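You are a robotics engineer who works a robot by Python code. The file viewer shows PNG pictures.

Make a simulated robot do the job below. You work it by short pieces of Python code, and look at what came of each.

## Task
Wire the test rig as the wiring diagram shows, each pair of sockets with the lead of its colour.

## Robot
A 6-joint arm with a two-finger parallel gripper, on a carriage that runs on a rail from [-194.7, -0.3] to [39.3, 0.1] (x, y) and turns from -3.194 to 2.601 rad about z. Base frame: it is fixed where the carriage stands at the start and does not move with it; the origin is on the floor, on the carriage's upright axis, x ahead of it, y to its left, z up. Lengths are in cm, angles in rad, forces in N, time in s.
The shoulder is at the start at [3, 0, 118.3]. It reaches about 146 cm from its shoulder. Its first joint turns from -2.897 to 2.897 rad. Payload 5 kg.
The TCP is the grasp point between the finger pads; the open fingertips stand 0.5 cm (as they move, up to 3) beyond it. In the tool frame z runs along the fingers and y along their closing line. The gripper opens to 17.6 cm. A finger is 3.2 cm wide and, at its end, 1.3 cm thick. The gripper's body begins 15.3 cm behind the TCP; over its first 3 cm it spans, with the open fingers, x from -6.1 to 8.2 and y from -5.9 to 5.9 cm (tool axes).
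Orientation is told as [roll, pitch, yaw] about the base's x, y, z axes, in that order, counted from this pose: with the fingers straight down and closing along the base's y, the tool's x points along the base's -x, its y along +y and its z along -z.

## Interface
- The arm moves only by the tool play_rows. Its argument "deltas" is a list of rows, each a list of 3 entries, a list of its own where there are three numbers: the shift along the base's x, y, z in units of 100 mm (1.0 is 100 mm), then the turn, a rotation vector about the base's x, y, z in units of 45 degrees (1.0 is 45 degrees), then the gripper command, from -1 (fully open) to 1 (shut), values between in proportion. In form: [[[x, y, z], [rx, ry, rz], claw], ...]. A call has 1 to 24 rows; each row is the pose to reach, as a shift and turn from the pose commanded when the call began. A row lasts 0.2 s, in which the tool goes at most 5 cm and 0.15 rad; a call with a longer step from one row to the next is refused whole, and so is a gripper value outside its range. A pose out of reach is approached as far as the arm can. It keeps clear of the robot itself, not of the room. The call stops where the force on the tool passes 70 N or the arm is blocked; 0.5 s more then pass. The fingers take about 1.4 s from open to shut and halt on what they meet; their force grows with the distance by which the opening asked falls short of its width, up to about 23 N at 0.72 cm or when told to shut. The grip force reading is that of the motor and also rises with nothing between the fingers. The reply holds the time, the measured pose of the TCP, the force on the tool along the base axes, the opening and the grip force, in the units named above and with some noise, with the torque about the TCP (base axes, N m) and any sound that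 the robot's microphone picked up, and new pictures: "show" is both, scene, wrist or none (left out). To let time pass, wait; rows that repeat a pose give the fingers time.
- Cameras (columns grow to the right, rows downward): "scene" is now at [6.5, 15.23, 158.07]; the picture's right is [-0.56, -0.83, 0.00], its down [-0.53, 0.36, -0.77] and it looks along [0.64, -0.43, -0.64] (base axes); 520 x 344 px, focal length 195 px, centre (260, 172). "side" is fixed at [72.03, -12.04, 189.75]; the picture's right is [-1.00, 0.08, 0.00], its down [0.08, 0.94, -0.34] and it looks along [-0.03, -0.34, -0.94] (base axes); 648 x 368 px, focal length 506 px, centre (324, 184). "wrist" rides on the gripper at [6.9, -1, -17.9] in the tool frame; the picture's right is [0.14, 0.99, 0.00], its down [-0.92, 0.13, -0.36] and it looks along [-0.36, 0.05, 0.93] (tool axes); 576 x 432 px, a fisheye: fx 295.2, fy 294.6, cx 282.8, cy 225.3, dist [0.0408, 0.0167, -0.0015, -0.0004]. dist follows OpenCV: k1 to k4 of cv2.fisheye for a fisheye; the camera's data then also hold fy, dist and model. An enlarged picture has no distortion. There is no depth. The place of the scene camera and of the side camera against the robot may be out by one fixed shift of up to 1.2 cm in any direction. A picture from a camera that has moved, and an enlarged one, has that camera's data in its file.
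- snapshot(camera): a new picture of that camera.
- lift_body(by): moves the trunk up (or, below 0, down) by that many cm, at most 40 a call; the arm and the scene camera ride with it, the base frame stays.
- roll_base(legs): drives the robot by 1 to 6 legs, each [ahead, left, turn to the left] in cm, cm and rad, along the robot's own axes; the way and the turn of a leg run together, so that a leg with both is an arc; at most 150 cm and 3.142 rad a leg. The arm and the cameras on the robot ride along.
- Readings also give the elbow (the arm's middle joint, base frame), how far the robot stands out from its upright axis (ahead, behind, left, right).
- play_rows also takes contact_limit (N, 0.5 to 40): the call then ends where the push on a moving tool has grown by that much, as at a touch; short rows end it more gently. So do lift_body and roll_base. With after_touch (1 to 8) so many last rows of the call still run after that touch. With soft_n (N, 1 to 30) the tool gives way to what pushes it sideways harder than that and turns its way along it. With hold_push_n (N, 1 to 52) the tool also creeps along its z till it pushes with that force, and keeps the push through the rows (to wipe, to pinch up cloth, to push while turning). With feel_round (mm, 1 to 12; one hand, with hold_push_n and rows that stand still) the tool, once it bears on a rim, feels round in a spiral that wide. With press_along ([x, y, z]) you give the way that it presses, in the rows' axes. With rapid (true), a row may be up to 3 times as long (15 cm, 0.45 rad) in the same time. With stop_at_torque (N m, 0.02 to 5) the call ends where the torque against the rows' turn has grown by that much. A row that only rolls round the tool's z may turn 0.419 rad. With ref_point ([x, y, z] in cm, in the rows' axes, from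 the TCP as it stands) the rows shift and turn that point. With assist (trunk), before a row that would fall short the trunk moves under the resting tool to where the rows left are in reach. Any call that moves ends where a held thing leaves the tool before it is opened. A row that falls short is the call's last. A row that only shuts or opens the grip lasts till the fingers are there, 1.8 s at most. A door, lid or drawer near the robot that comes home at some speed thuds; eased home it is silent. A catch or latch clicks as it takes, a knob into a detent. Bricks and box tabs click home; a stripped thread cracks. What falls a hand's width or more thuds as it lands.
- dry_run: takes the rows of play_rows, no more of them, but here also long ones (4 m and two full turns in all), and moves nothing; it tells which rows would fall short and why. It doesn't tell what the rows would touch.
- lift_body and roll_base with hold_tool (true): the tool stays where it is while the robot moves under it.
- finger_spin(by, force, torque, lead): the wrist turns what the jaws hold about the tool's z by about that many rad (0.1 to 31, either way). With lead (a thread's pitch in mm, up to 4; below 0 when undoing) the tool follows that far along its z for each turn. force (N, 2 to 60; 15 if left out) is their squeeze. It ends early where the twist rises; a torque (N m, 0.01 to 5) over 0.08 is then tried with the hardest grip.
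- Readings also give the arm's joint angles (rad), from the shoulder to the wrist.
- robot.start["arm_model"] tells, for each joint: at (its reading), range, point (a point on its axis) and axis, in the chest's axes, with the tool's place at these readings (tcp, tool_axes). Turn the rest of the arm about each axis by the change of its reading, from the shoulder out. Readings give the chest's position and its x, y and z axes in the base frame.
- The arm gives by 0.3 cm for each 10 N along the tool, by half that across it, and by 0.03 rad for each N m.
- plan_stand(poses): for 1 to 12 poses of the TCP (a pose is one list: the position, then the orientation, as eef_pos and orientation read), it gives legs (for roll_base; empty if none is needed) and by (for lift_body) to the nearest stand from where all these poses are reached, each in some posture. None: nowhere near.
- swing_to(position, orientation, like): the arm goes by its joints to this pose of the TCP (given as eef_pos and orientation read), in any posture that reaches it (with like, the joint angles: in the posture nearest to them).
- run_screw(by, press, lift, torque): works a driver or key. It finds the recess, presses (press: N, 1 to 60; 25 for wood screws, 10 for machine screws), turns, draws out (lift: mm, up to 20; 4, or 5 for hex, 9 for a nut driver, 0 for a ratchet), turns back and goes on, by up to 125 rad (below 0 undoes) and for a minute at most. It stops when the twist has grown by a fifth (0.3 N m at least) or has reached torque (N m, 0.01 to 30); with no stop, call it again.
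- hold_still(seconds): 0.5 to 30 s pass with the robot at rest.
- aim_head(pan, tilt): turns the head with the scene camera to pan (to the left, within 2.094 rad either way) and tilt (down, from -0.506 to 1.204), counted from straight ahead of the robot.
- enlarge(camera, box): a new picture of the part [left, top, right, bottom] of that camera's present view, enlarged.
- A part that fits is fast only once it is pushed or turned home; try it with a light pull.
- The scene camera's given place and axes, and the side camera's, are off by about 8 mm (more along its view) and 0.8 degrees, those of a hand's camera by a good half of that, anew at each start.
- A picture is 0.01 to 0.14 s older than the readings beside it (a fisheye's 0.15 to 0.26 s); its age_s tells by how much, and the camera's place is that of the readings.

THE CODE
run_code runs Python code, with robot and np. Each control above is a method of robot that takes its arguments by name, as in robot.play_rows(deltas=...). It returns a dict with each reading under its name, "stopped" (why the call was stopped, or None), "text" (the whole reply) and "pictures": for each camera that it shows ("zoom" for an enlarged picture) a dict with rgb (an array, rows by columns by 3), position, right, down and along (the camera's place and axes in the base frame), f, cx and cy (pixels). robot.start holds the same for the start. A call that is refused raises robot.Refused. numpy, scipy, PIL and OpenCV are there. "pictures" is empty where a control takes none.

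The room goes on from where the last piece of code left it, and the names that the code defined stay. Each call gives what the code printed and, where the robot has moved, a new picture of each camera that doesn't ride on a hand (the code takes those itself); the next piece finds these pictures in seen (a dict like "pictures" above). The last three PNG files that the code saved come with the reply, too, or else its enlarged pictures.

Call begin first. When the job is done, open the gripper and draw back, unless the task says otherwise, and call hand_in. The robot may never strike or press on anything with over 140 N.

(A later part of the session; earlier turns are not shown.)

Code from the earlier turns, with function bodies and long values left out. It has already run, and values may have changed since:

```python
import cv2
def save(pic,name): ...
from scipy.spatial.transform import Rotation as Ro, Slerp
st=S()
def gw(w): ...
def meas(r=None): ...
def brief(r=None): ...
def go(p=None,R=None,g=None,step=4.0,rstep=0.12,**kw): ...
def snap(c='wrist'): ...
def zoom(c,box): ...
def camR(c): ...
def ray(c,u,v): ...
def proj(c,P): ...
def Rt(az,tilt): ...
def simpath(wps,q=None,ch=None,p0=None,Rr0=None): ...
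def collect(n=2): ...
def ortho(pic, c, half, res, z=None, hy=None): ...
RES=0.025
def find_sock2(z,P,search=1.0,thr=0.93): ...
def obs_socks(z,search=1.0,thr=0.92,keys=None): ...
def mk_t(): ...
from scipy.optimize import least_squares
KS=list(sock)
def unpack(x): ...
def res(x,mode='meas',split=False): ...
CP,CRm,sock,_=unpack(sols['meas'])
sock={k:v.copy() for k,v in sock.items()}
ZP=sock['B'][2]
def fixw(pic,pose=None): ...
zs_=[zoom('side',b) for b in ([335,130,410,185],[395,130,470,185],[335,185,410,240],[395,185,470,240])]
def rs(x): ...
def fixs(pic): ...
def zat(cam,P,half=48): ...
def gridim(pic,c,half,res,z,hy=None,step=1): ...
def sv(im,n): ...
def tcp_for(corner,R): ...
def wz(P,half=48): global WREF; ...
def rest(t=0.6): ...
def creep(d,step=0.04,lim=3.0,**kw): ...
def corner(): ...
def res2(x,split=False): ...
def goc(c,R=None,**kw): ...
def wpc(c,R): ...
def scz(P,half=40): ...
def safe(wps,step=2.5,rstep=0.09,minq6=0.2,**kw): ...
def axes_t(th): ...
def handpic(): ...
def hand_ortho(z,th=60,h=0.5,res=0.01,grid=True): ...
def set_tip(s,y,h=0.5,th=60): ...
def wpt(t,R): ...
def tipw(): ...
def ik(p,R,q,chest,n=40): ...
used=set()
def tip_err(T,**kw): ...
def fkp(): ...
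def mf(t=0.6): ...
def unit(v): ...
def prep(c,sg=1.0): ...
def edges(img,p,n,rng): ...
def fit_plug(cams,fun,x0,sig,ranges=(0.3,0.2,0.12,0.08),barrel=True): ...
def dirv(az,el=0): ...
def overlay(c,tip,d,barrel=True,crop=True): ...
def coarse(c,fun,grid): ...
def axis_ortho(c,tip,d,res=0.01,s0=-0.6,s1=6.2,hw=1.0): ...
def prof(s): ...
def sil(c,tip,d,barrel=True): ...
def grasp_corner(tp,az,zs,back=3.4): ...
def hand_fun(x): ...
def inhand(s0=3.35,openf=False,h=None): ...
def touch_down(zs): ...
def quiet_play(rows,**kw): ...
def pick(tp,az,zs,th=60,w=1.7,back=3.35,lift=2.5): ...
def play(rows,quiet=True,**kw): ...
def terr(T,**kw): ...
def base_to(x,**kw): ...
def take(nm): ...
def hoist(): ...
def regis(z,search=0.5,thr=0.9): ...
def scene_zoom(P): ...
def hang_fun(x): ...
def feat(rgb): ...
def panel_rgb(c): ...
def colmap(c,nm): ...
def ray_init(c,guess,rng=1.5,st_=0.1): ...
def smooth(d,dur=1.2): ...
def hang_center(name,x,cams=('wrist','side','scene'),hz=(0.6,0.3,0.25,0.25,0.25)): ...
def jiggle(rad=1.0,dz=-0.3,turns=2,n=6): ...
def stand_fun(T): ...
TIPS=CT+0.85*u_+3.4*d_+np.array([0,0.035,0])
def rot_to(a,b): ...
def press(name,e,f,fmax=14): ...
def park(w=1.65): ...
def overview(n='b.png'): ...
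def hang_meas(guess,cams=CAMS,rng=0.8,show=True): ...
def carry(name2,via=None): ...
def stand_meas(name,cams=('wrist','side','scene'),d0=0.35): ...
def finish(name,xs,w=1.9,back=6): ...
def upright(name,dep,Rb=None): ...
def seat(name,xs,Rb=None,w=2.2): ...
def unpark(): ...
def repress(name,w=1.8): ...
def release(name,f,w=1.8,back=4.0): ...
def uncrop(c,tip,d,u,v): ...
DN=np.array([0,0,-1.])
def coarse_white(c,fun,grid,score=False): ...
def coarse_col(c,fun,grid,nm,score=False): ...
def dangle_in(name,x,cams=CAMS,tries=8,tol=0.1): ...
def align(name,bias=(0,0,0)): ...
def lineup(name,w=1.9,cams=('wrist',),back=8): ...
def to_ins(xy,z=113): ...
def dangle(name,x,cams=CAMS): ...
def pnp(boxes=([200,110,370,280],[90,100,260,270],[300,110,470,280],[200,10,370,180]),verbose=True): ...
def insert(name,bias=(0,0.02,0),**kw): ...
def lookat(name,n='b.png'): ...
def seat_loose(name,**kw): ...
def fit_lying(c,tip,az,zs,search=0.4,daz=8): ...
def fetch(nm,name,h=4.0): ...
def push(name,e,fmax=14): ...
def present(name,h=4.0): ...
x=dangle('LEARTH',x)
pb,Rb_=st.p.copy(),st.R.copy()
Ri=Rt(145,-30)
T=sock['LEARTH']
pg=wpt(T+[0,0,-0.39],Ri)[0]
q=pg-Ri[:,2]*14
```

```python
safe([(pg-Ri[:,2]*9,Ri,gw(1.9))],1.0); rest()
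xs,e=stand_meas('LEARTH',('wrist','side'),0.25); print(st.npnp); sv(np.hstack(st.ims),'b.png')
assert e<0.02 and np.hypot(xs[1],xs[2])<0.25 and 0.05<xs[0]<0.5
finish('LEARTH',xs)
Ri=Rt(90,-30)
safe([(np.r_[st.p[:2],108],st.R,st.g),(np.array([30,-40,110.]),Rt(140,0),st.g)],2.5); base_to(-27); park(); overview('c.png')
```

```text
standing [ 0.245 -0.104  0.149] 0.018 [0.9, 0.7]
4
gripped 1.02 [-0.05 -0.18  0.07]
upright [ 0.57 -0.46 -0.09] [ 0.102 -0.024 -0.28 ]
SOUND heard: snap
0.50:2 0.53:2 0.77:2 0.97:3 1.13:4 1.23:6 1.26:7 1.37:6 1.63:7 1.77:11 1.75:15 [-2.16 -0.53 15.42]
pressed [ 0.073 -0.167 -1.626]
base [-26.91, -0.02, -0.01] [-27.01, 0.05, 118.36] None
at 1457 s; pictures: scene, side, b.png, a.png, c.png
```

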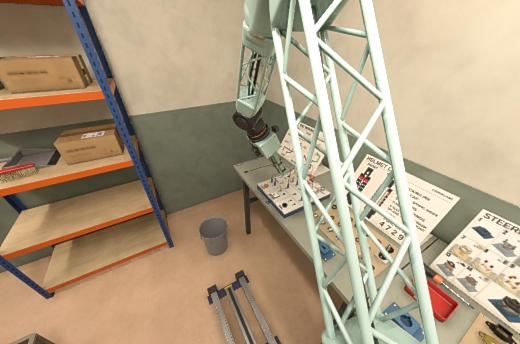

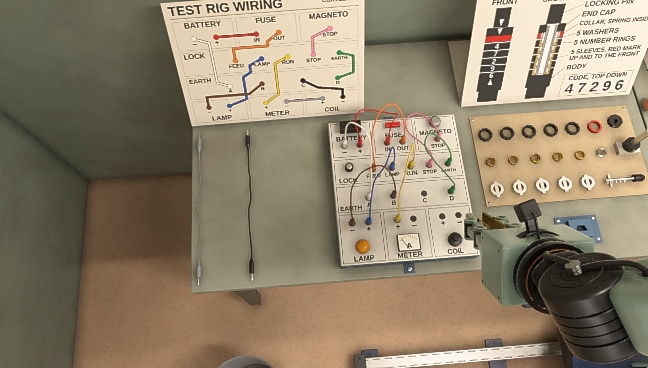

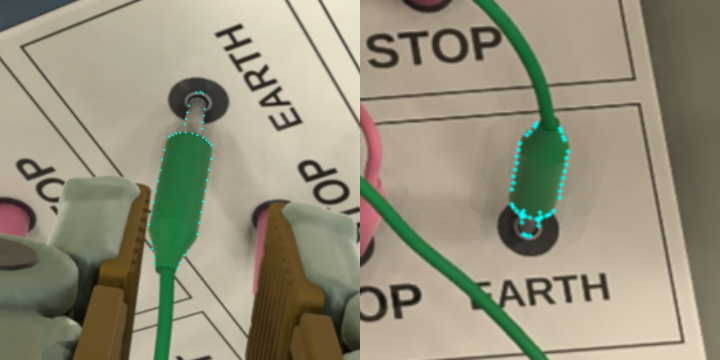

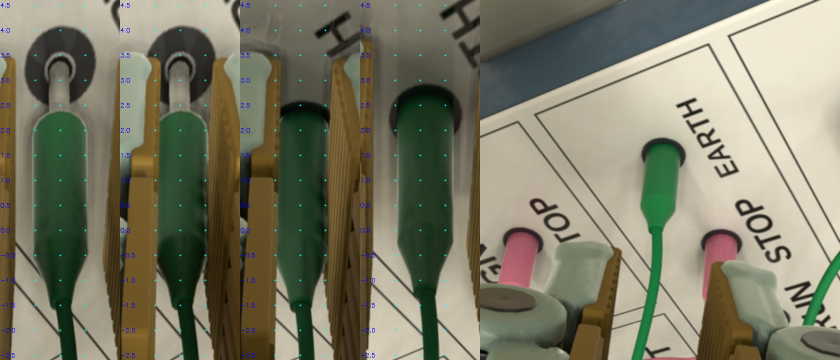

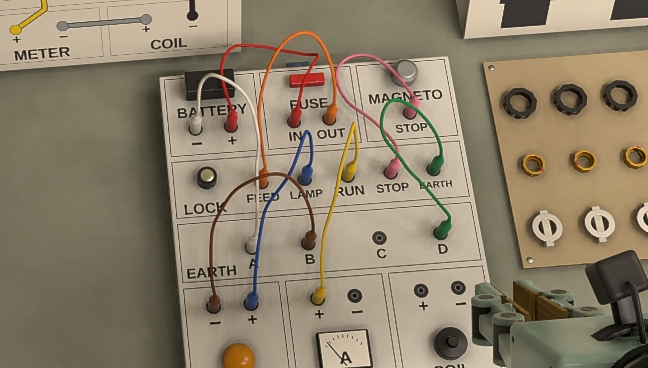

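```python
def hoist():
    x=corner()[0]; Rg=st.R
    safe([wpc([x,-59,90],Rg),wpc([x,-52,99],Rg),wpc([x,-45,106],Rg),wpc([x,-41,113],Rt(270,45)),wpc([x-3,-38,121],Rt(270,25))],2.0)
REL=np.array([0.3,-4.8,-28.2])
x=fetch('black','C'); save(snap(),'b.png')
```

```text
base [-9.95, -0.16, -0.013] [-10.17, -0.05, 118.34] None
lying [ 86.948 -66.654  80.55 ] -90.08995822497769 e 0.005
touch True corner above surface 0.09
open fit [ 3.282  0.026 -0.001 -0.003  0.56 ] e 0.012
held [ 3.281  0.01  -0.001 -0.004  0.56 ] e 0.016 w 1.01 gf 22.4
base [-27.09, -0.14, -0.017] [-27.39, 0.0, 118.47] None
hang [ 0.793 -0.305  4.078  0.006  0.055] 0.011 [('wr', 0.78, 2), ('si', 0.8, 1), ('sc', 0.76, 4)]
at 1504 s; pictures: scene, side, c.png, a.png, b.png
```

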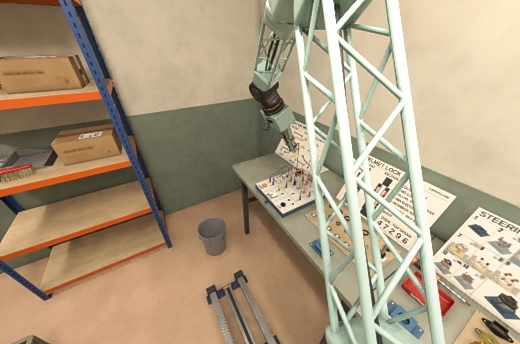

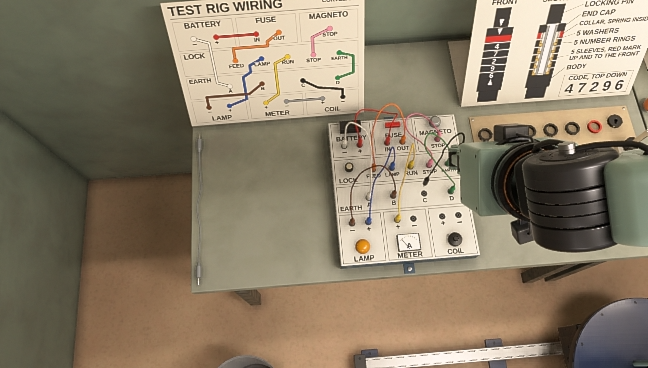

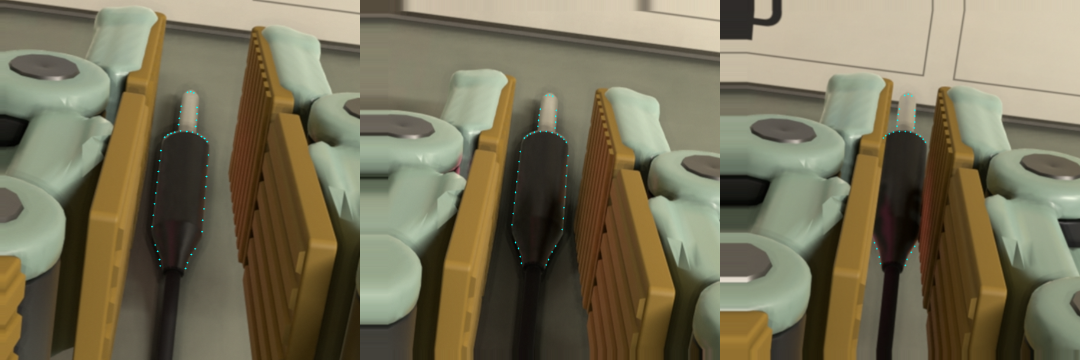

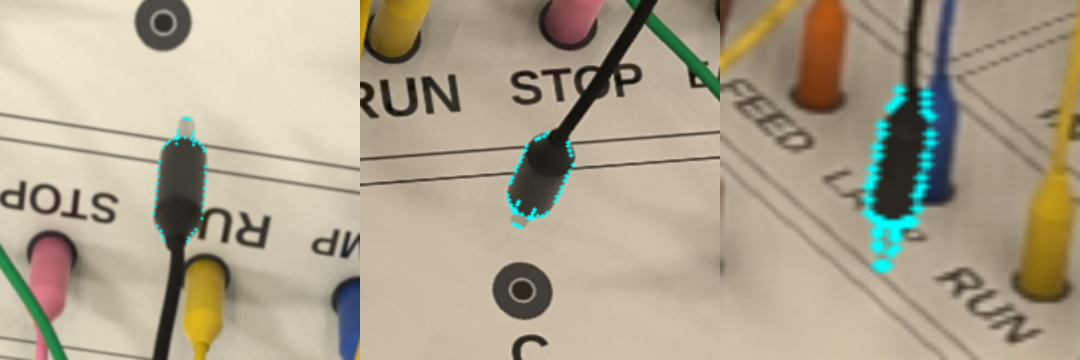

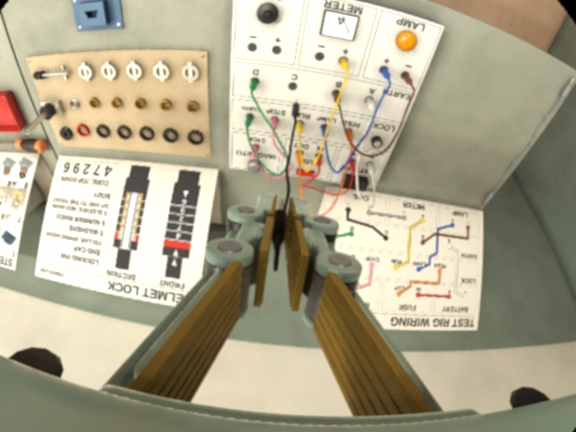

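```python
x=dangle('C',x); carry('COIL-',[[42,-41.5,ZP+14]]); save(snap(),'b.png'); save(zat('side',[45,-48,88],70),'c.png')
```

```text
hang [-0.259 -0.234  1.409 -0.005  0.049] 0.008 [('wr', 0.82, 3), ('si', 0.82, 3), ('sc', 0.78, 4)]
hang [-0.291 -0.234  0.168 -0.004  0.036] 0.006
  up [-0.325 -0.022  1.565 -0.018  0.041] 0.007
hang [-0.247 -0.044  0.264 -0.006  0.031] 0.017
  up [-0.215  0.147  1.69  -0.019  0.051] 0.007
hang [-0.107  0.068  0.291 -0.012  0.046] 0.015
  up [-0.037  0.182  1.765 -0.017  0.054] 0.011
hang [ 0.019  0.059  0.224 -0.007  0.043] 0.015
down [ 0.046 -0.036 -0.264 -0.016  0.091] 0.014
at 1540 s; pictures: scene, side, a.png, b.png, c.png
```

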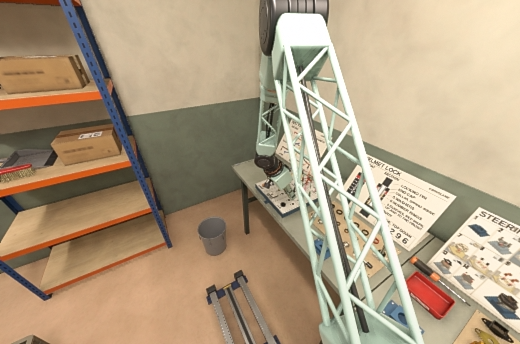

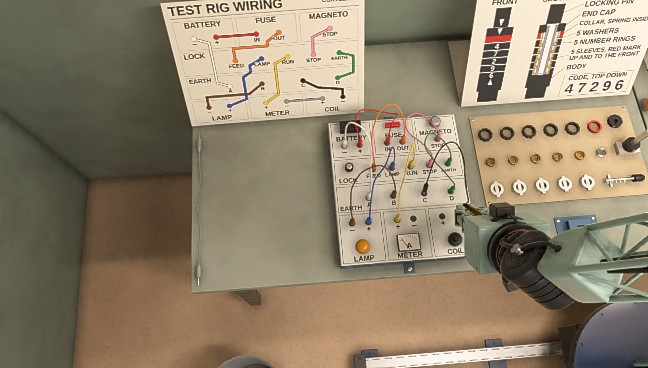

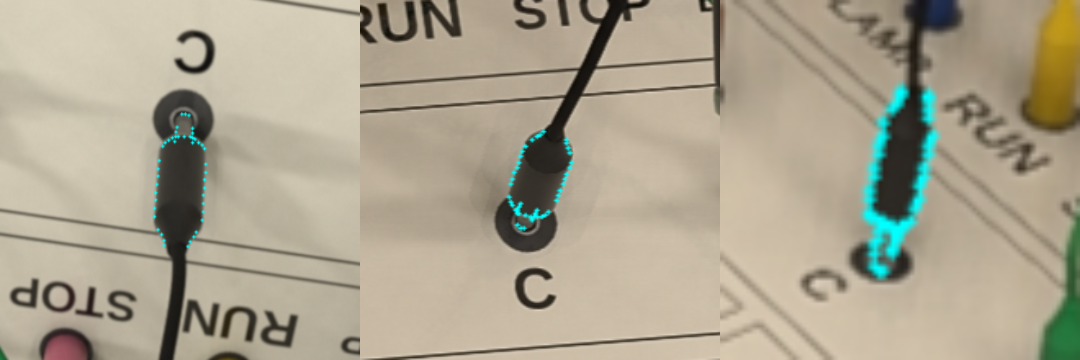

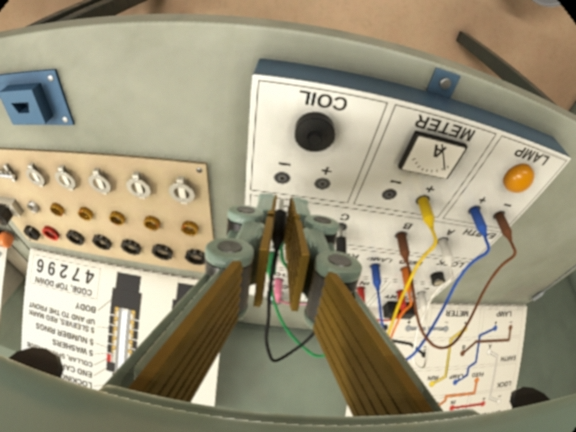

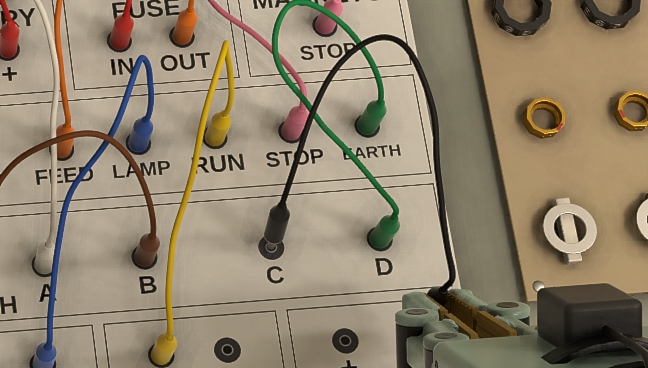

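```python
insert('COIL-',bias=(0,0.03,0)); lookat('C')
```

```text
held [ 3.329  0.009 -0.003  0.003  0.56 ] e 0.012
aligned [-0.009  0.035  0.275]
sockets seen 2
entered 0.55 stopped
SOUND heard: snap
0.64:2 0.81:2 0.96:4 1.12:6 1.09:8 1.53:6 1.61:8 1.60:16 [-1.73 -0.65 15.73]
pressed [-0.004  0.069 -1.542]
at 1566 s; pictures: scene, side, a.png, b.png
```

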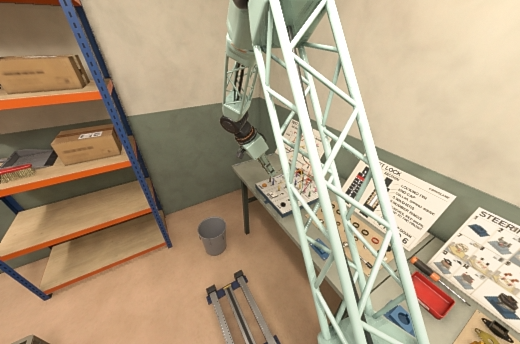

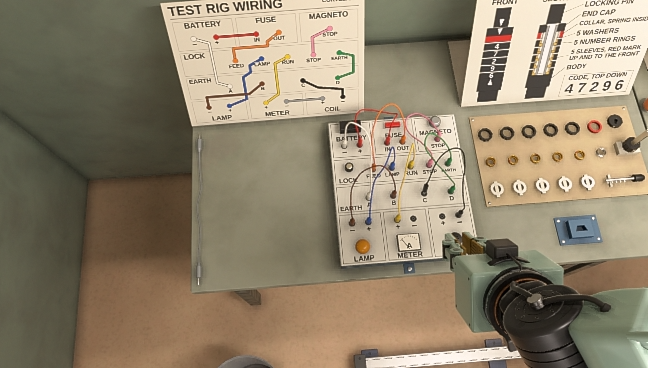

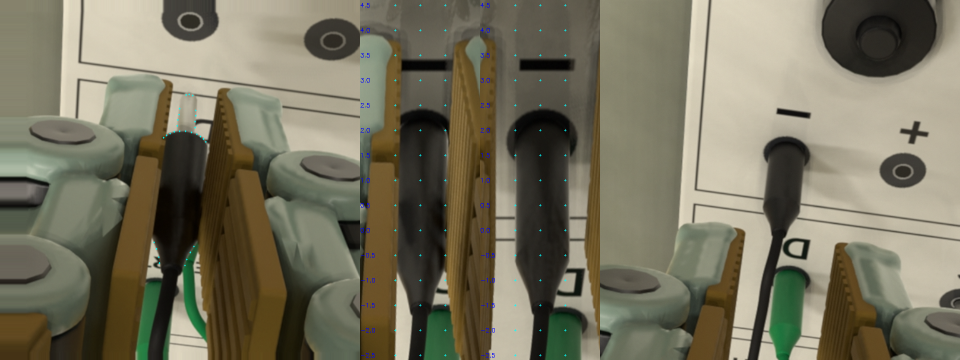

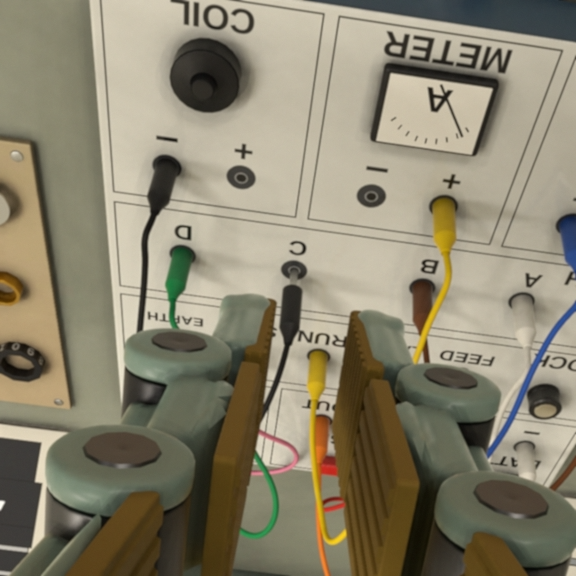

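```python
seat_loose('C'); park(); overview('c.png')
```

```text
standing [ 0.201 -0.031  0.128] 0.009 [0.87]
gripped 1.09 [-0.39 -0.07 -0.03]
upright [-0.46 -0.18  0.11] [-0.02  -0.075 -0.089]
SOUND heard: snap
0.24:2 0.31:3 0.61:2 0.78:5 0.84:8 0.98:9 1.33:7 1.37:10 1.47:11 1.57:16 [-1.31 -0.72 15.99]
pressed [ 0.009  0.09  -1.45 ]
Traceback (most recent call last):
  File "code96", line 2, in <module>
    seat_loose('C'); park(); overview('c.png')
    ~~~~~~~~~~^^^^^
  File "code76", line 5, in seat_loose
    sv(a,'b.png'); finish(name,xs)
                   ~~~~~~^^^^^^^^^
  File "code61", line 5, in finish
    sv(np.hstack(st.ims),'a.png'); raise Exception('not seated')
                                   ^^^^^^^^^^^^^^^^^^^^^^^^^^^^^
Exception: not seated
at 1590 s; pictures: scene, side, b.png, a.png
```

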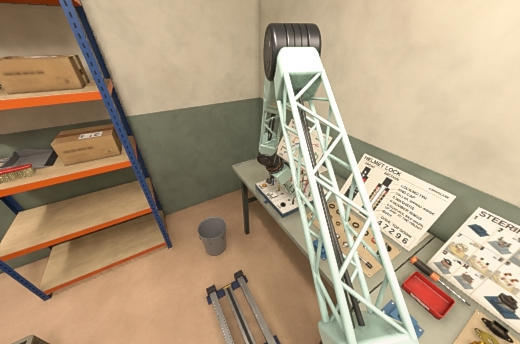

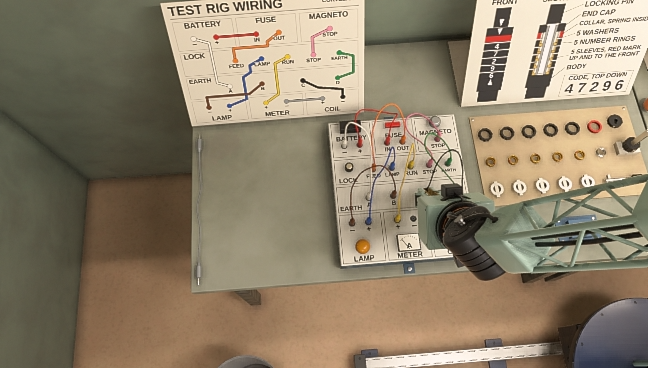

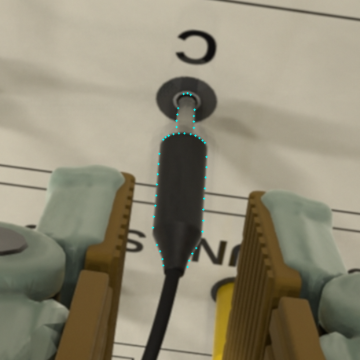

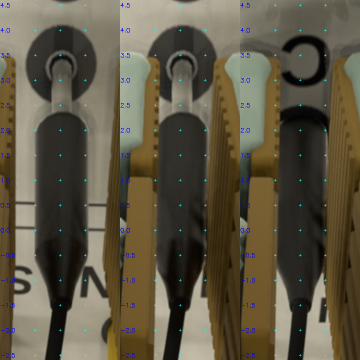

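```python
f=mf(0.5); print(f); release('C',f,back=6); sv(np.hstack(st.ims),'d.png'); park(); overview('b.png')
st.lead='grey'; take('grey')
```

```text
[-1.1  -0.98 15.37]
base [1.02, 0.03, -0.014] [1.14, -0.03, 118.37] None
lying [ 98.466 -66.626  80.55 ] -89.8887196494653 e 0.013
touch True corner above surface -0.01
open fit [ 3.254  0.061 -0.    -0.001  0.56 ] e 0.011
held [ 3.236  0.01  -0.001  0.     0.56 ] e 0.012 w 1.01 gf 23.3
at 1623 s; pictures: scene, side, d.png, b.png, a.png
```

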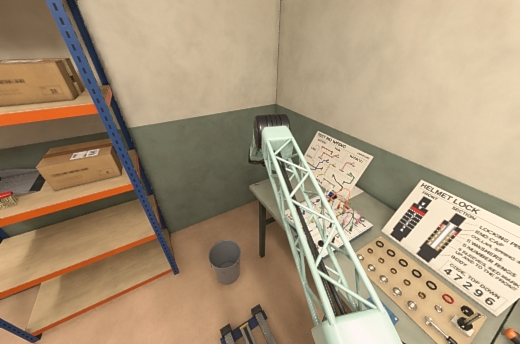

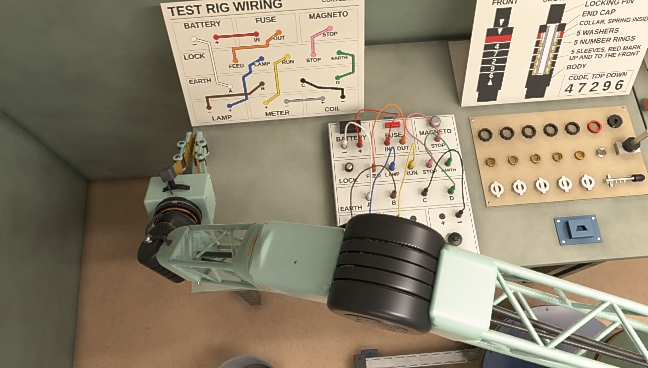

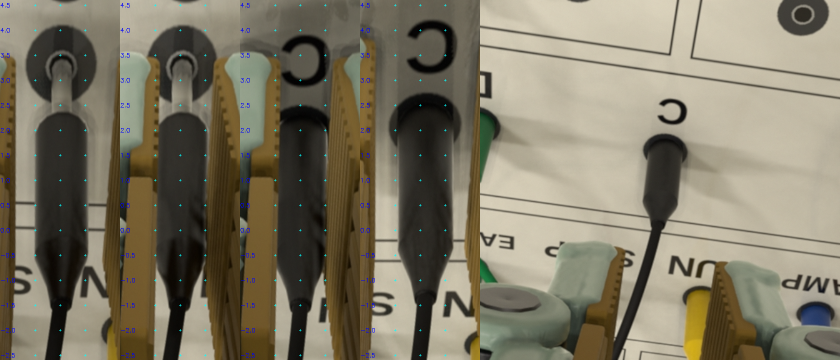

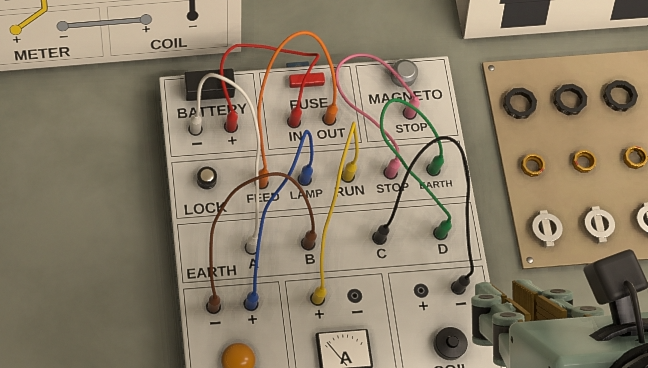

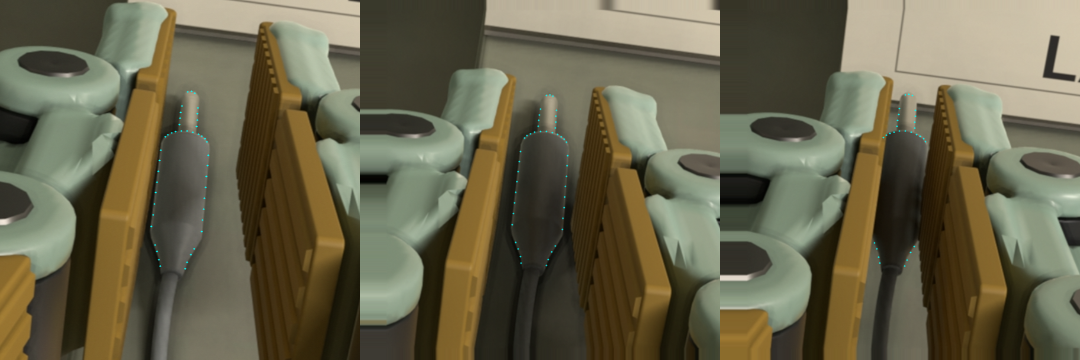

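```python
u0=set(used); used.clear(); refs=[regis(z)[0] for z in zs_[2:]]; used.update(u0)
LM={}
for k in ['LAMP-','LAMP+','MET+','MET-','COIL+','COIL-','A','B','C','D']:
    P=sock[k]+[0,1.75,0]; best=None
    for z in refs:
        uv=proj(z,P); m=min(uv[0],648-uv[0],uv[1],368-uv[1])
        if best is None or m>best[0]: best=(m,z)
    if best[0]>35: LM[k]=(P,cv2.cvtColor(ortho(best[1],P,0.8,RES)[0],cv2.COLOR_RGB2GRAY).astype(np.float32))
sv(np.hstack([v[1] for v in LM.values()]).astype(np.uint8),'d.png'); print(list(LM))
def obs_lm(z,search=0.5,thr=0.9):
    out=[]
    for k,(P,Tm) in LM.items():
        if (P-z['position'])@z['along']<3: continue
        uv=proj(z,P)
        if not(25<uv[0]<551 and 25<uv[1]<551): continue
        im,xs,ys=ortho(z,P,0.8+search,RES); g=cv2.cvtColor(im,cv2.COLOR_RGB2GRAY).astype(np.float32)
        m=cv2.matchTemplate(g,Tm,cv2.TM_CCOEFF_NORMED); _,s,_,(i,j)=cv2.minMaxLoc(m)
        if s<thr or i in(0,m.shape[1]-1) or j in(0,m.shape[0]-1): continue
        di=(m[j,i-1]-m[j,i+1])/(2*(m[j,i-1]-2*m[j,i]+m[j,i+1])); dj=(m[j-1,i]-m[j+1,i])/(2*(m[j-1,i]-2*m[j,i]+m[j+1,i])); h=Tm.shape[0]//2
        Q=np.array([xs[0]-(i+di+h)*RES,ys[0]+(j+dj+h)*RES,P[2]]); out.append(('lm'+k,P,camR(z)@unit(Q-z['position'])))
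    return out
def pnp(boxes=([200,110,370,280],[90,100,260,270],[300,110,470,280],[200,10,370,180]),verbose=True):
    p0,R0_=meas(); ob=[]
    for b in boxes:
        z=fixw(zoom('wrist',b)); free=[k for k in KS if k not in used]
        o=obs_socks(z,0.5,0.95,free) if free else {}
        for k in o: ob.append((k,sock[k],camR(z)@ray(z,*o[k])))
        ob+=obs_lm(z)
    def rs(x):
        R=Ro.from_rotvec(x[3:]).as_matrix()@R0_; C=p0+x[:3]+R@CP; Rc=R@CRm; o=[]
        for k,P,u in ob:
            q=Rc.T@(P-C); o+=list(np.cross(q/np.linalg.norm(q),u)/(0.0007 if k[:2]=='lm' else 0.0003))
        return np.r_[o,x[:3]/0.12,x[3:]/0.002]
    so=least_squares(rs,np.zeros(6),loss='soft_l1',f_scale=2); x=so.x; st.npnp=len(set(k for k,_,_ in ob))
    if verbose: print('pnp n',set(k for k,_,_ in ob),'rms %.2f'%(so.fun[:-6].std() if ob else 0),x[:3],x[3:]*1000)
    return p0+x[:3],Ro.from_rotvec(x[3:]).as_matrix()@R0_
hoist(); x=present('COIL+'); pnp(); save(snap(),'b.png')
```

```text
['LAMP-', 'LAMP+', 'MET+', 'MET-', 'COIL+', 'COIL-', 'A', 'B', 'C', 'D']
base [-27.34, 0.07, -0.012] [-26.98, 0.04, 118.53] None
hang [ 0.387 -0.723  4.063  0.024  0.033] 0.005 [('wr', 0.71, 2), ('si', 0.63, 2), ('sc', 0.66, 2)]
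pnp n {'lmCOIL-', 'COIL+', 'lmCOIL+', 'MET-', 'lmD'} rms 4.47 [-0.047  0.074  0.338] [0.686 0.978 1.711]
at 1653 s; pictures: scene, side, d.png, a.png, b.png
```

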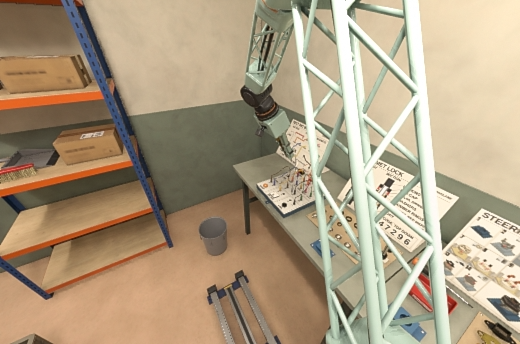

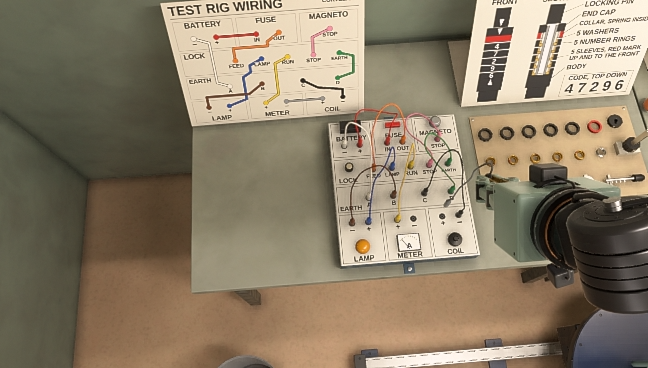

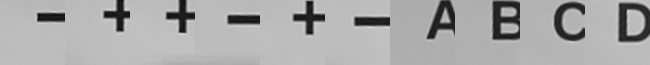

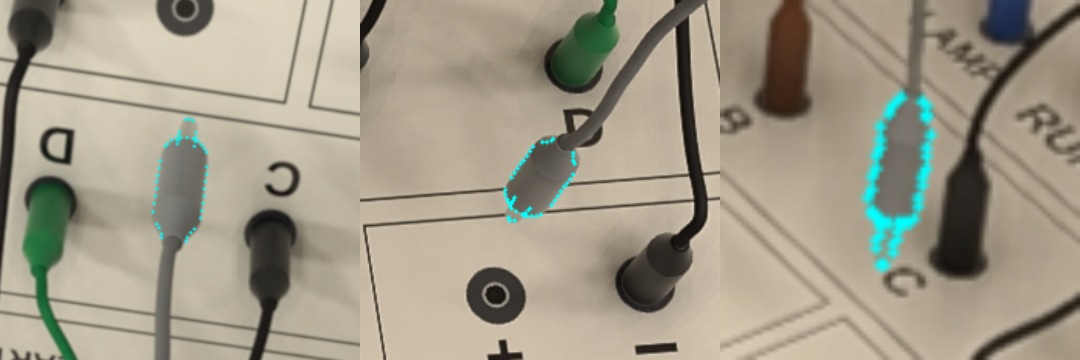

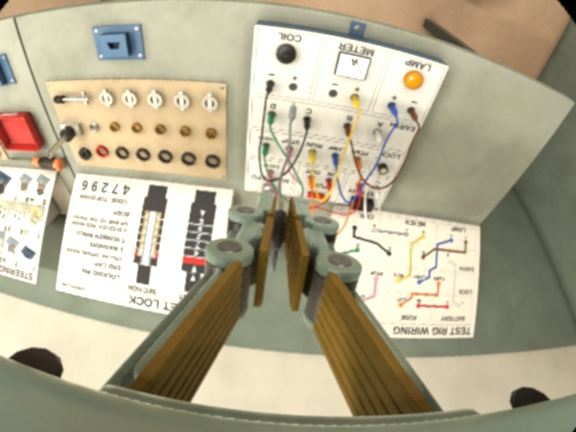

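```python
u0=set(used); used.clear(); rr=[regis(fixs(z)) for z in zs_[2:]]; used.update(u0); refs=[r_[0] for r_ in rr]; print([r_[1] for r_ in rr])
LM={}
for k in ['LAMP-','LAMP+','MET+','MET-','COIL+','COIL-','A','B','C','D']:
    P=sock[k]+[0,1.65,0]; best=None
    for z in refs:
        uv=proj(z,P); m=min(uv[0],648-uv[0],uv[1],368-uv[1])
        if best is None or m>best[0]: best=(m,z)
    if best[0]>35: LM[k]=(P,cv2.cvtColor(ortho(best[1],P,0.8,RES)[0],cv2.COLOR_RGB2GRAY).astype(np.float32))
sv(np.hstack([v[1] for v in LM.values()]).astype(np.uint8),'d.png')
pnp(); assert st.npnp>=4
```

```text
[6, 7]
pnp n {'lmCOIL-', 'COIL+', 'lmCOIL+', 'lmC', 'lmMET-', 'MET-', 'lmA', 'lmB', 'lmD', 'lmMET+'} rms 0.10 [-0.006 -0.012  0.04 ] [-0.145 -0.016  0.5  ]
at 1653 s; pictures: d.png
```

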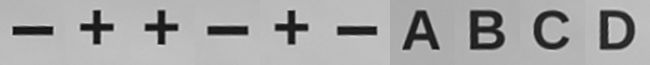

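```python
x=dangle('COIL+',x); carry('MET-',[[49.5,-39.5,ZP+14]]); save(snap(),'b.png'); save(zat('side',[47,-46,88],70),'c.png')
```

```text
hang [-0.537 -0.053  1.356  0.009  0.033] 0.005 [('wr', 0.7, 2), ('si', 0.62, 2), ('sc', 0.63, 2)]
hang [-0.487 -0.012  0.204 -0.001  0.025] 0.011
  up [-0.362  0.187  1.644 -0.008  0.037] 0.005
hang [-0.24   0.154  0.164 -0.005  0.041] 0.013
  up [-0.096  0.247  1.734 -0.005  0.04 ] 0.006
hang [ 0.01   0.169  0.259 -0.004  0.047] 0.008
  up [ 0.1    0.148  1.717 -0.002  0.04 ] 0.007
hang [0.117 0.043 0.189 0.001 0.047] 0.008
  up [0.102 0.061 1.602 0.002 0.04 ] 0.007
hang [ 0.099 -0.013  0.273 -0.     0.046] 0.008
  up [0.082 0.024 1.714 0.003 0.045] 0.009
hang [ 0.058 -0.05   0.264  0.002  0.045] 0.010
down [ 0.024 -0.024 -0.346  0.001  0.09 ] 0.010
at 1700 s; pictures: scene, side, a.png, b.png, c.png
```

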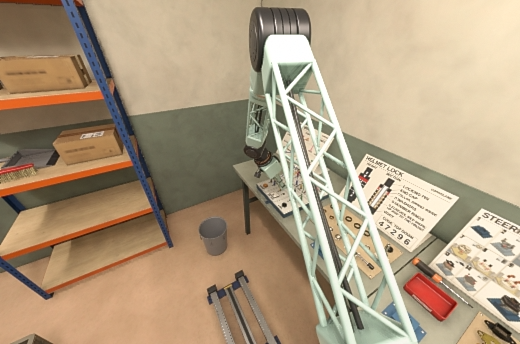

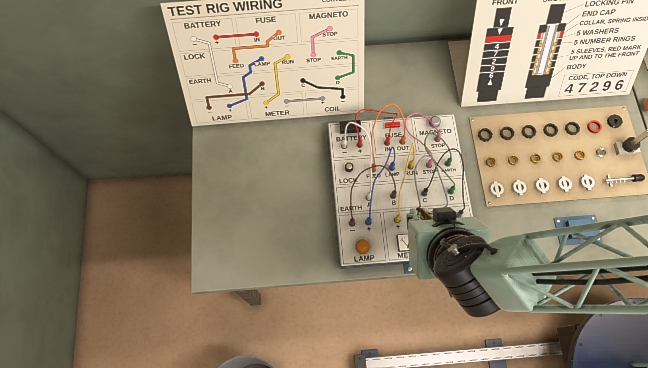

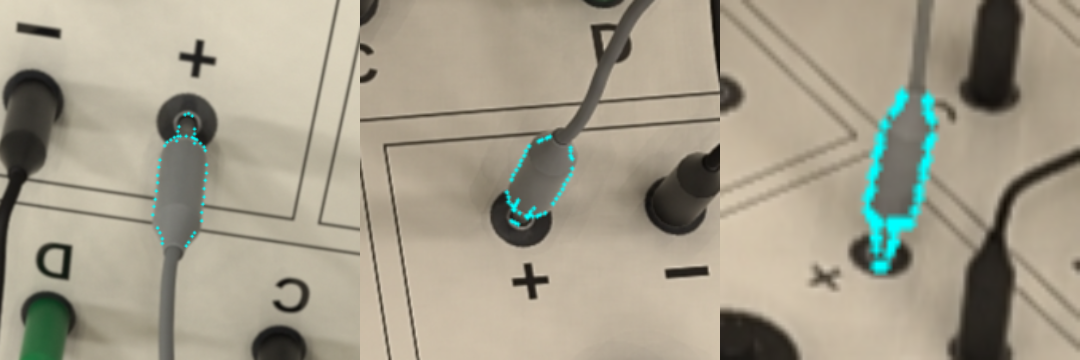

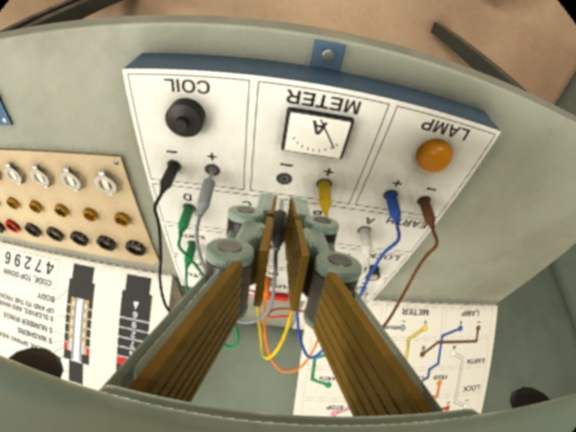

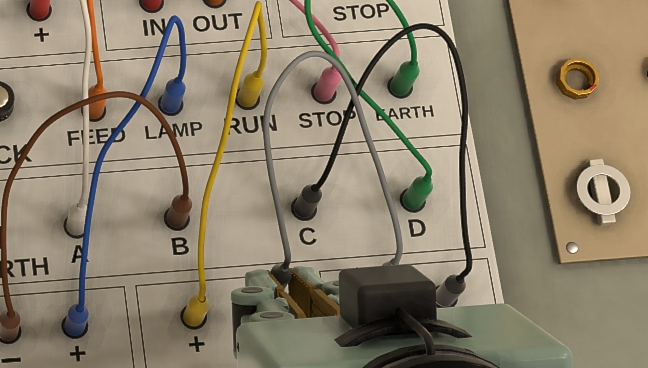

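```python
insert('MET-',bias=(0,0.05,0),w=1.7); lookat('COIL+')
```

```text
held [ 3.272  0.007 -0.002  0.006  0.56 ] e 0.006
aligned [-0.029  0.023  0.324]
sockets seen 8
entered 0.63 stopped
SOUND heard: snap
0.74:3 0.80:2 0.95:4 1.15:7 1.32:9 1.55:7 1.65:7 1.67:12 1.61:15 [-1.16  0.94 14.54]
pressed [-0.01   0.05  -1.571]
at 1726 s; pictures: scene, side, a.png, b.png
```

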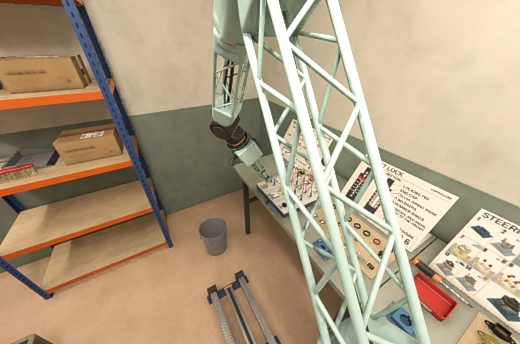

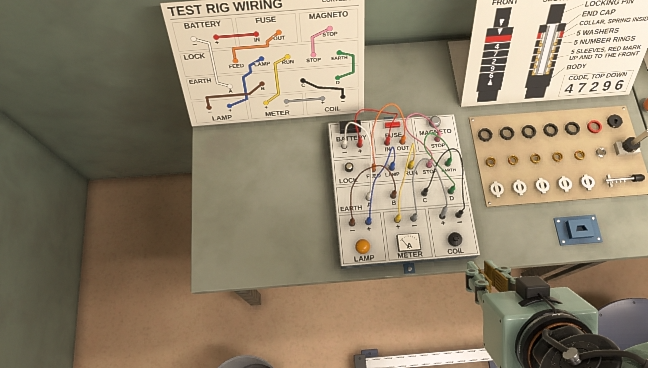

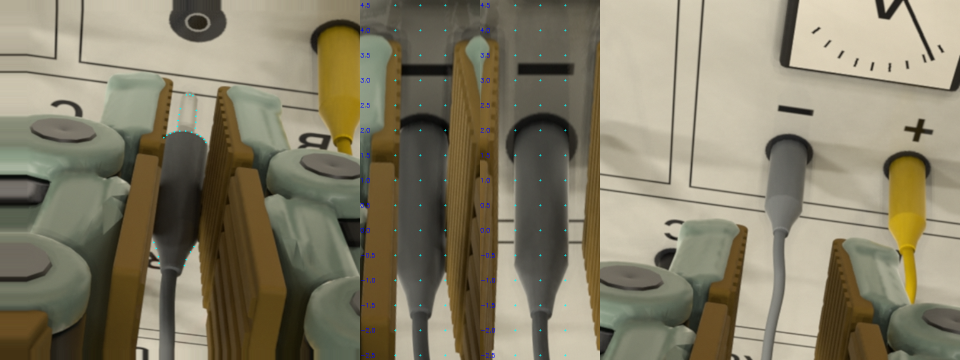

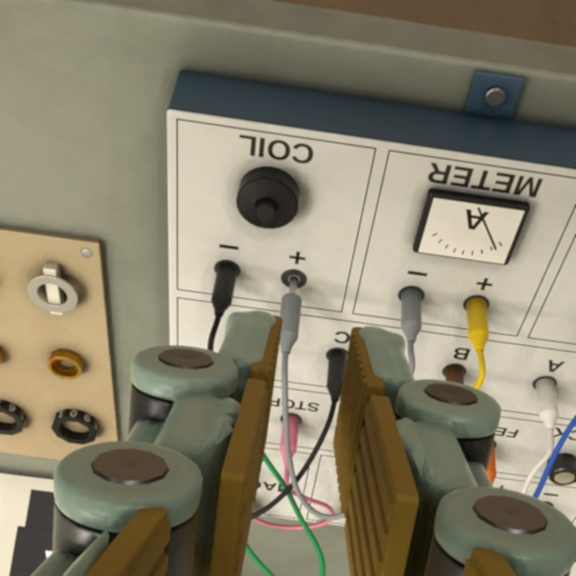

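```python
seat_loose('COIL+',w=1.8); park(); overview('c.png')
```

```text
standing [ 0.191 -0.011  0.124] 0.008 [0.77]
gripped 1.12 [0.44 0.05 0.06]
upright [ 0.38 -0.35  0.14] [-0.07  -0.032 -0.222]
SOUND heard: snap
0.34:1 0.48:3 0.74:2 0.86:3 1.08:7 1.07:9 1.13:10 1.28:8 1.59:8 1.60:10 1.58:13 1.62:18 [-0.51  0.17 18.01]
pressed [-0.005  0.035 -1.553]
at 1766 s; pictures: scene, side, b.png, a.png, c.png
```

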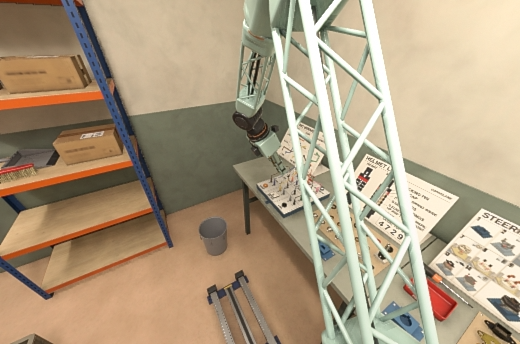

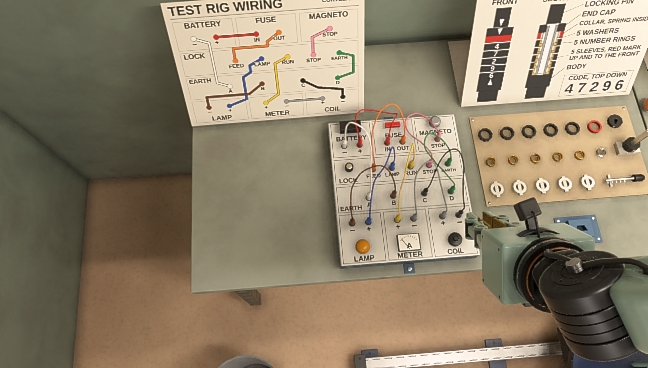

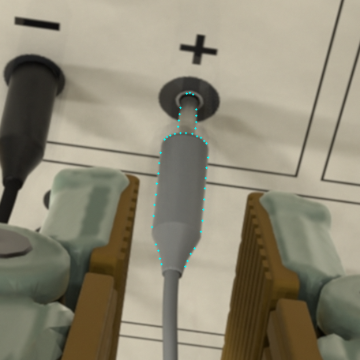

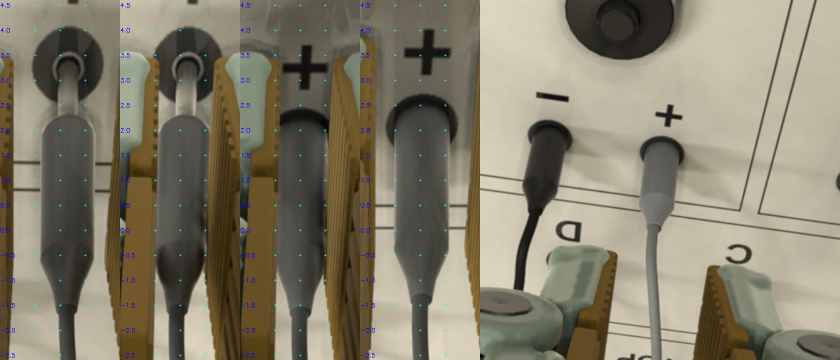

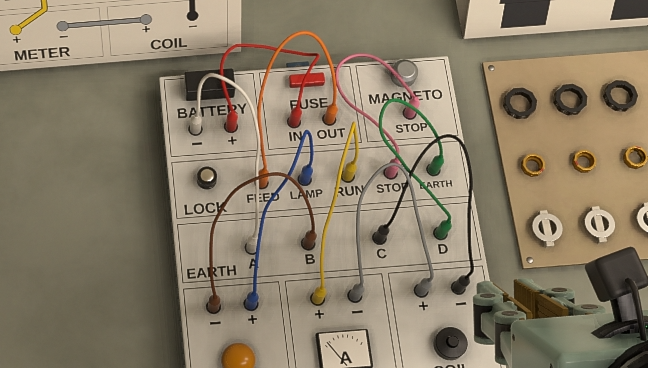

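```python
safe([(np.array([52,-30,104.]),Rt(270,45),st.g),(np.array([52,-30,104.]),Rt(270,45),-1.0)],2.0); go(g=-1.0); rest(1); brief()
pose=pnp(([200,110,370,280],[200,200,400,400],[100,180,300,380],[300,180,500,380]))
wn=fixw(snap(),pose); tiles=[]
lead_of={'BAT-':'white','A':'white','BAT+':'red','IN':'red','OUT':'orange','FEED':'orange','MSTOP':'pink','LSTOP':'pink','LEARTH':'green','D':'green','LLAMP':'blue','LAMP+':'blue','RUN':'yellow','MET+':'yellow','B':'brown','LAMP-':'brown','C':'black','COIL-':'black','MET-':'grey','COIL+':'grey'}
for k in lead_of:
    z=fixw(wz(sock[k]+[0,0,1]),pose); m=proj(z,sock[k]+[0,0,1.0]); p,n,sc=sil(z,sock[k]+[0,0,-1.6],DN); h=int(2.4*sc)
    im=cv2.resize(cv2.getRectSubPix(np.asarray(z['rgb']).astype(np.uint8),(2*h,2*h),(float(m[0]),float(m[1]))),(230,230),interpolation=cv2.INTER_CUBIC)
    cv2.putText(im,k+' '+lead_of[k],(3,14),0,0.5,(0,0,255),1); tiles.append(im)
sv(np.vstack([np.hstack(tiles[i:i+5]) for i in range(0,20,5)]),'a.png')
save(zoom('wrist',[170,130,410,370]),'b.png'); save(zoom('side',[155,0,375,130]),'c.png')
```

```text
t 1770.1 p [51.84, -29.95, 104.1] o [0.003, 0.787, 1.573] F [0.7, -0.4, -0.1] w 17.59 gf 0.0 q [0.072, 0.719, 0.0, 1.833, -1.117, 0.901, -0.787] stop None
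pnp n {'lmCOIL-', 'lmCOIL+', 'lmC', 'lmMET-', 'lmLAMP+', 'lmA', 'lmLAMP-', 'lmD', 'lmMET+'} rms 0.19 [ 0.018  0.001 -0.001] [0.288 0.317 1.482]
at 1770 s; pictures: scene, side, a.png, b.png, c.png
```

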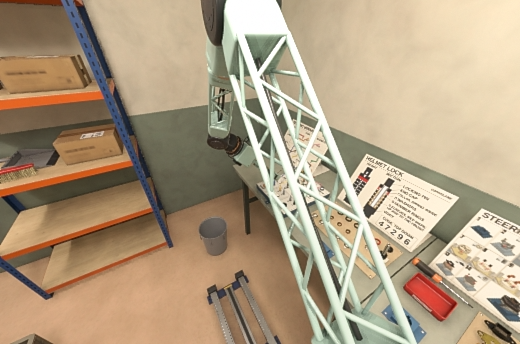

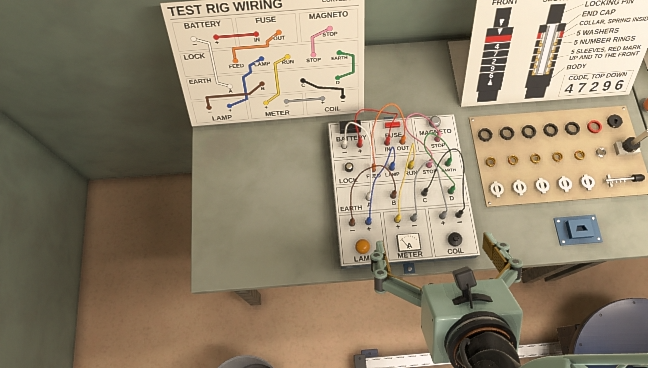

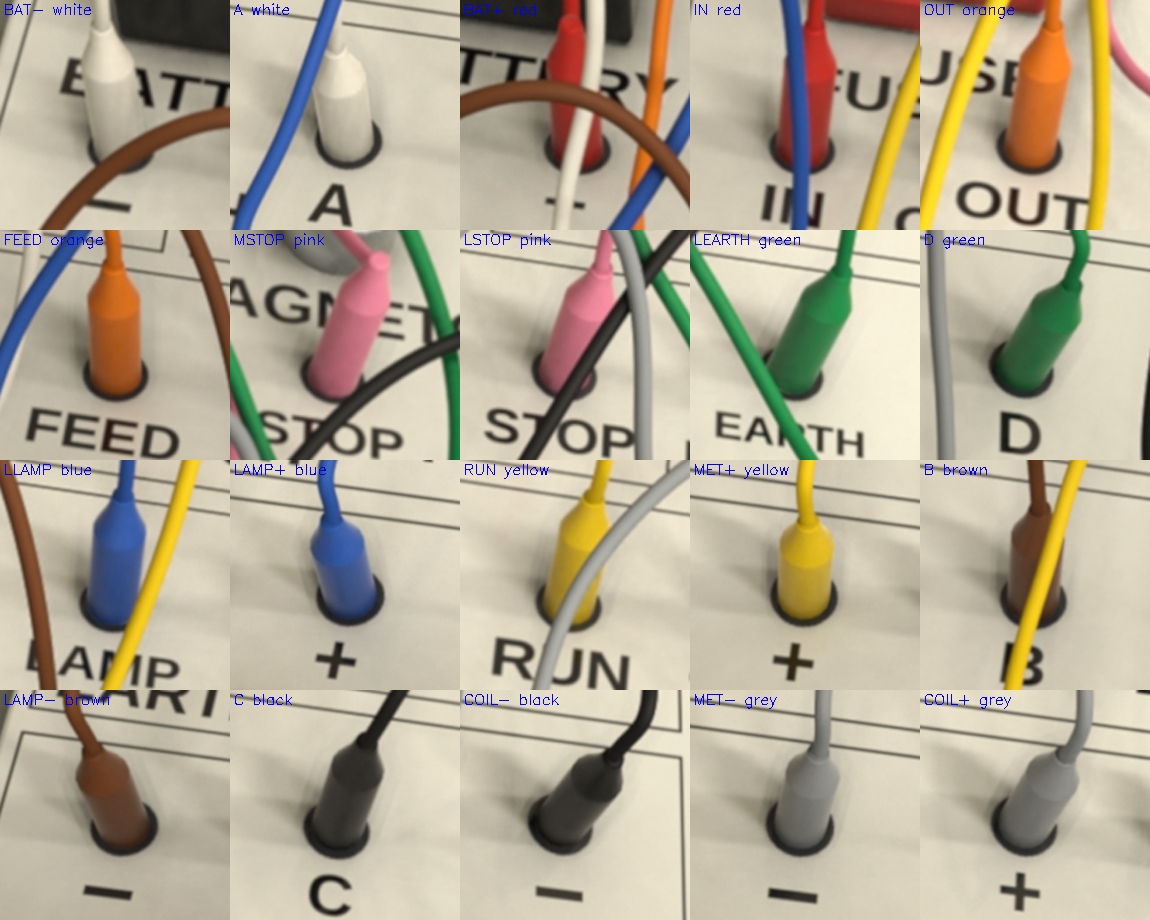

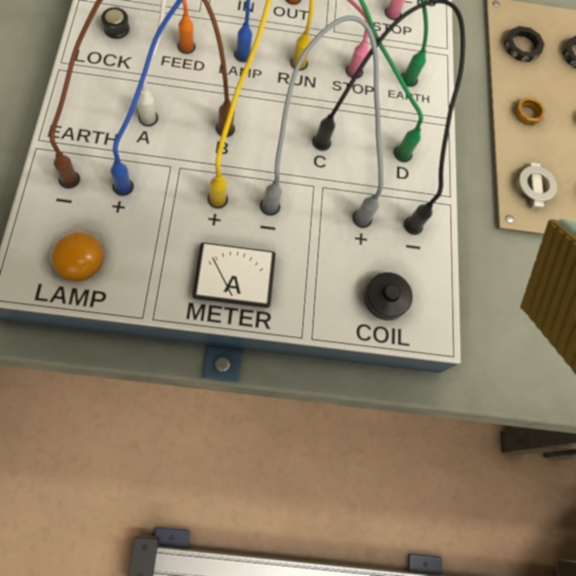

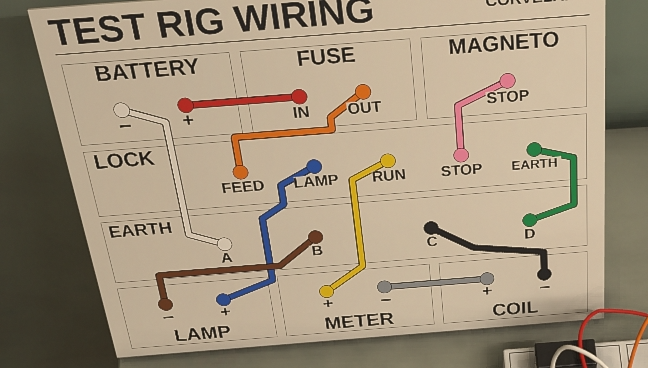

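```python
safe([(np.array([42,-8,118.]),Rt(270,0),-1.0)],2.5); rest(8); brief()
save(zoom('side',[315,95,495,275]),'a.png')
a=np.asarray(robot.start['pictures']['side']['rgb']).astype(np.uint8); b=np.asarray(snap('side')['rgb']).astype(np.uint8); sv(np.vstack([a,b]),'b.png')
```

```text
t 1781.1 p [41.71, -8.04, 118.26] o [0.0, 0.0, 1.572] F [-0.3, -1.1, 0.7] w 17.59 gf 0.1 q [0.108, 0.358, 0.0, 1.895, 0.0, 0.888, -1.693] stop None
at 1781 s; pictures: scene, side, a.png, b.png
```

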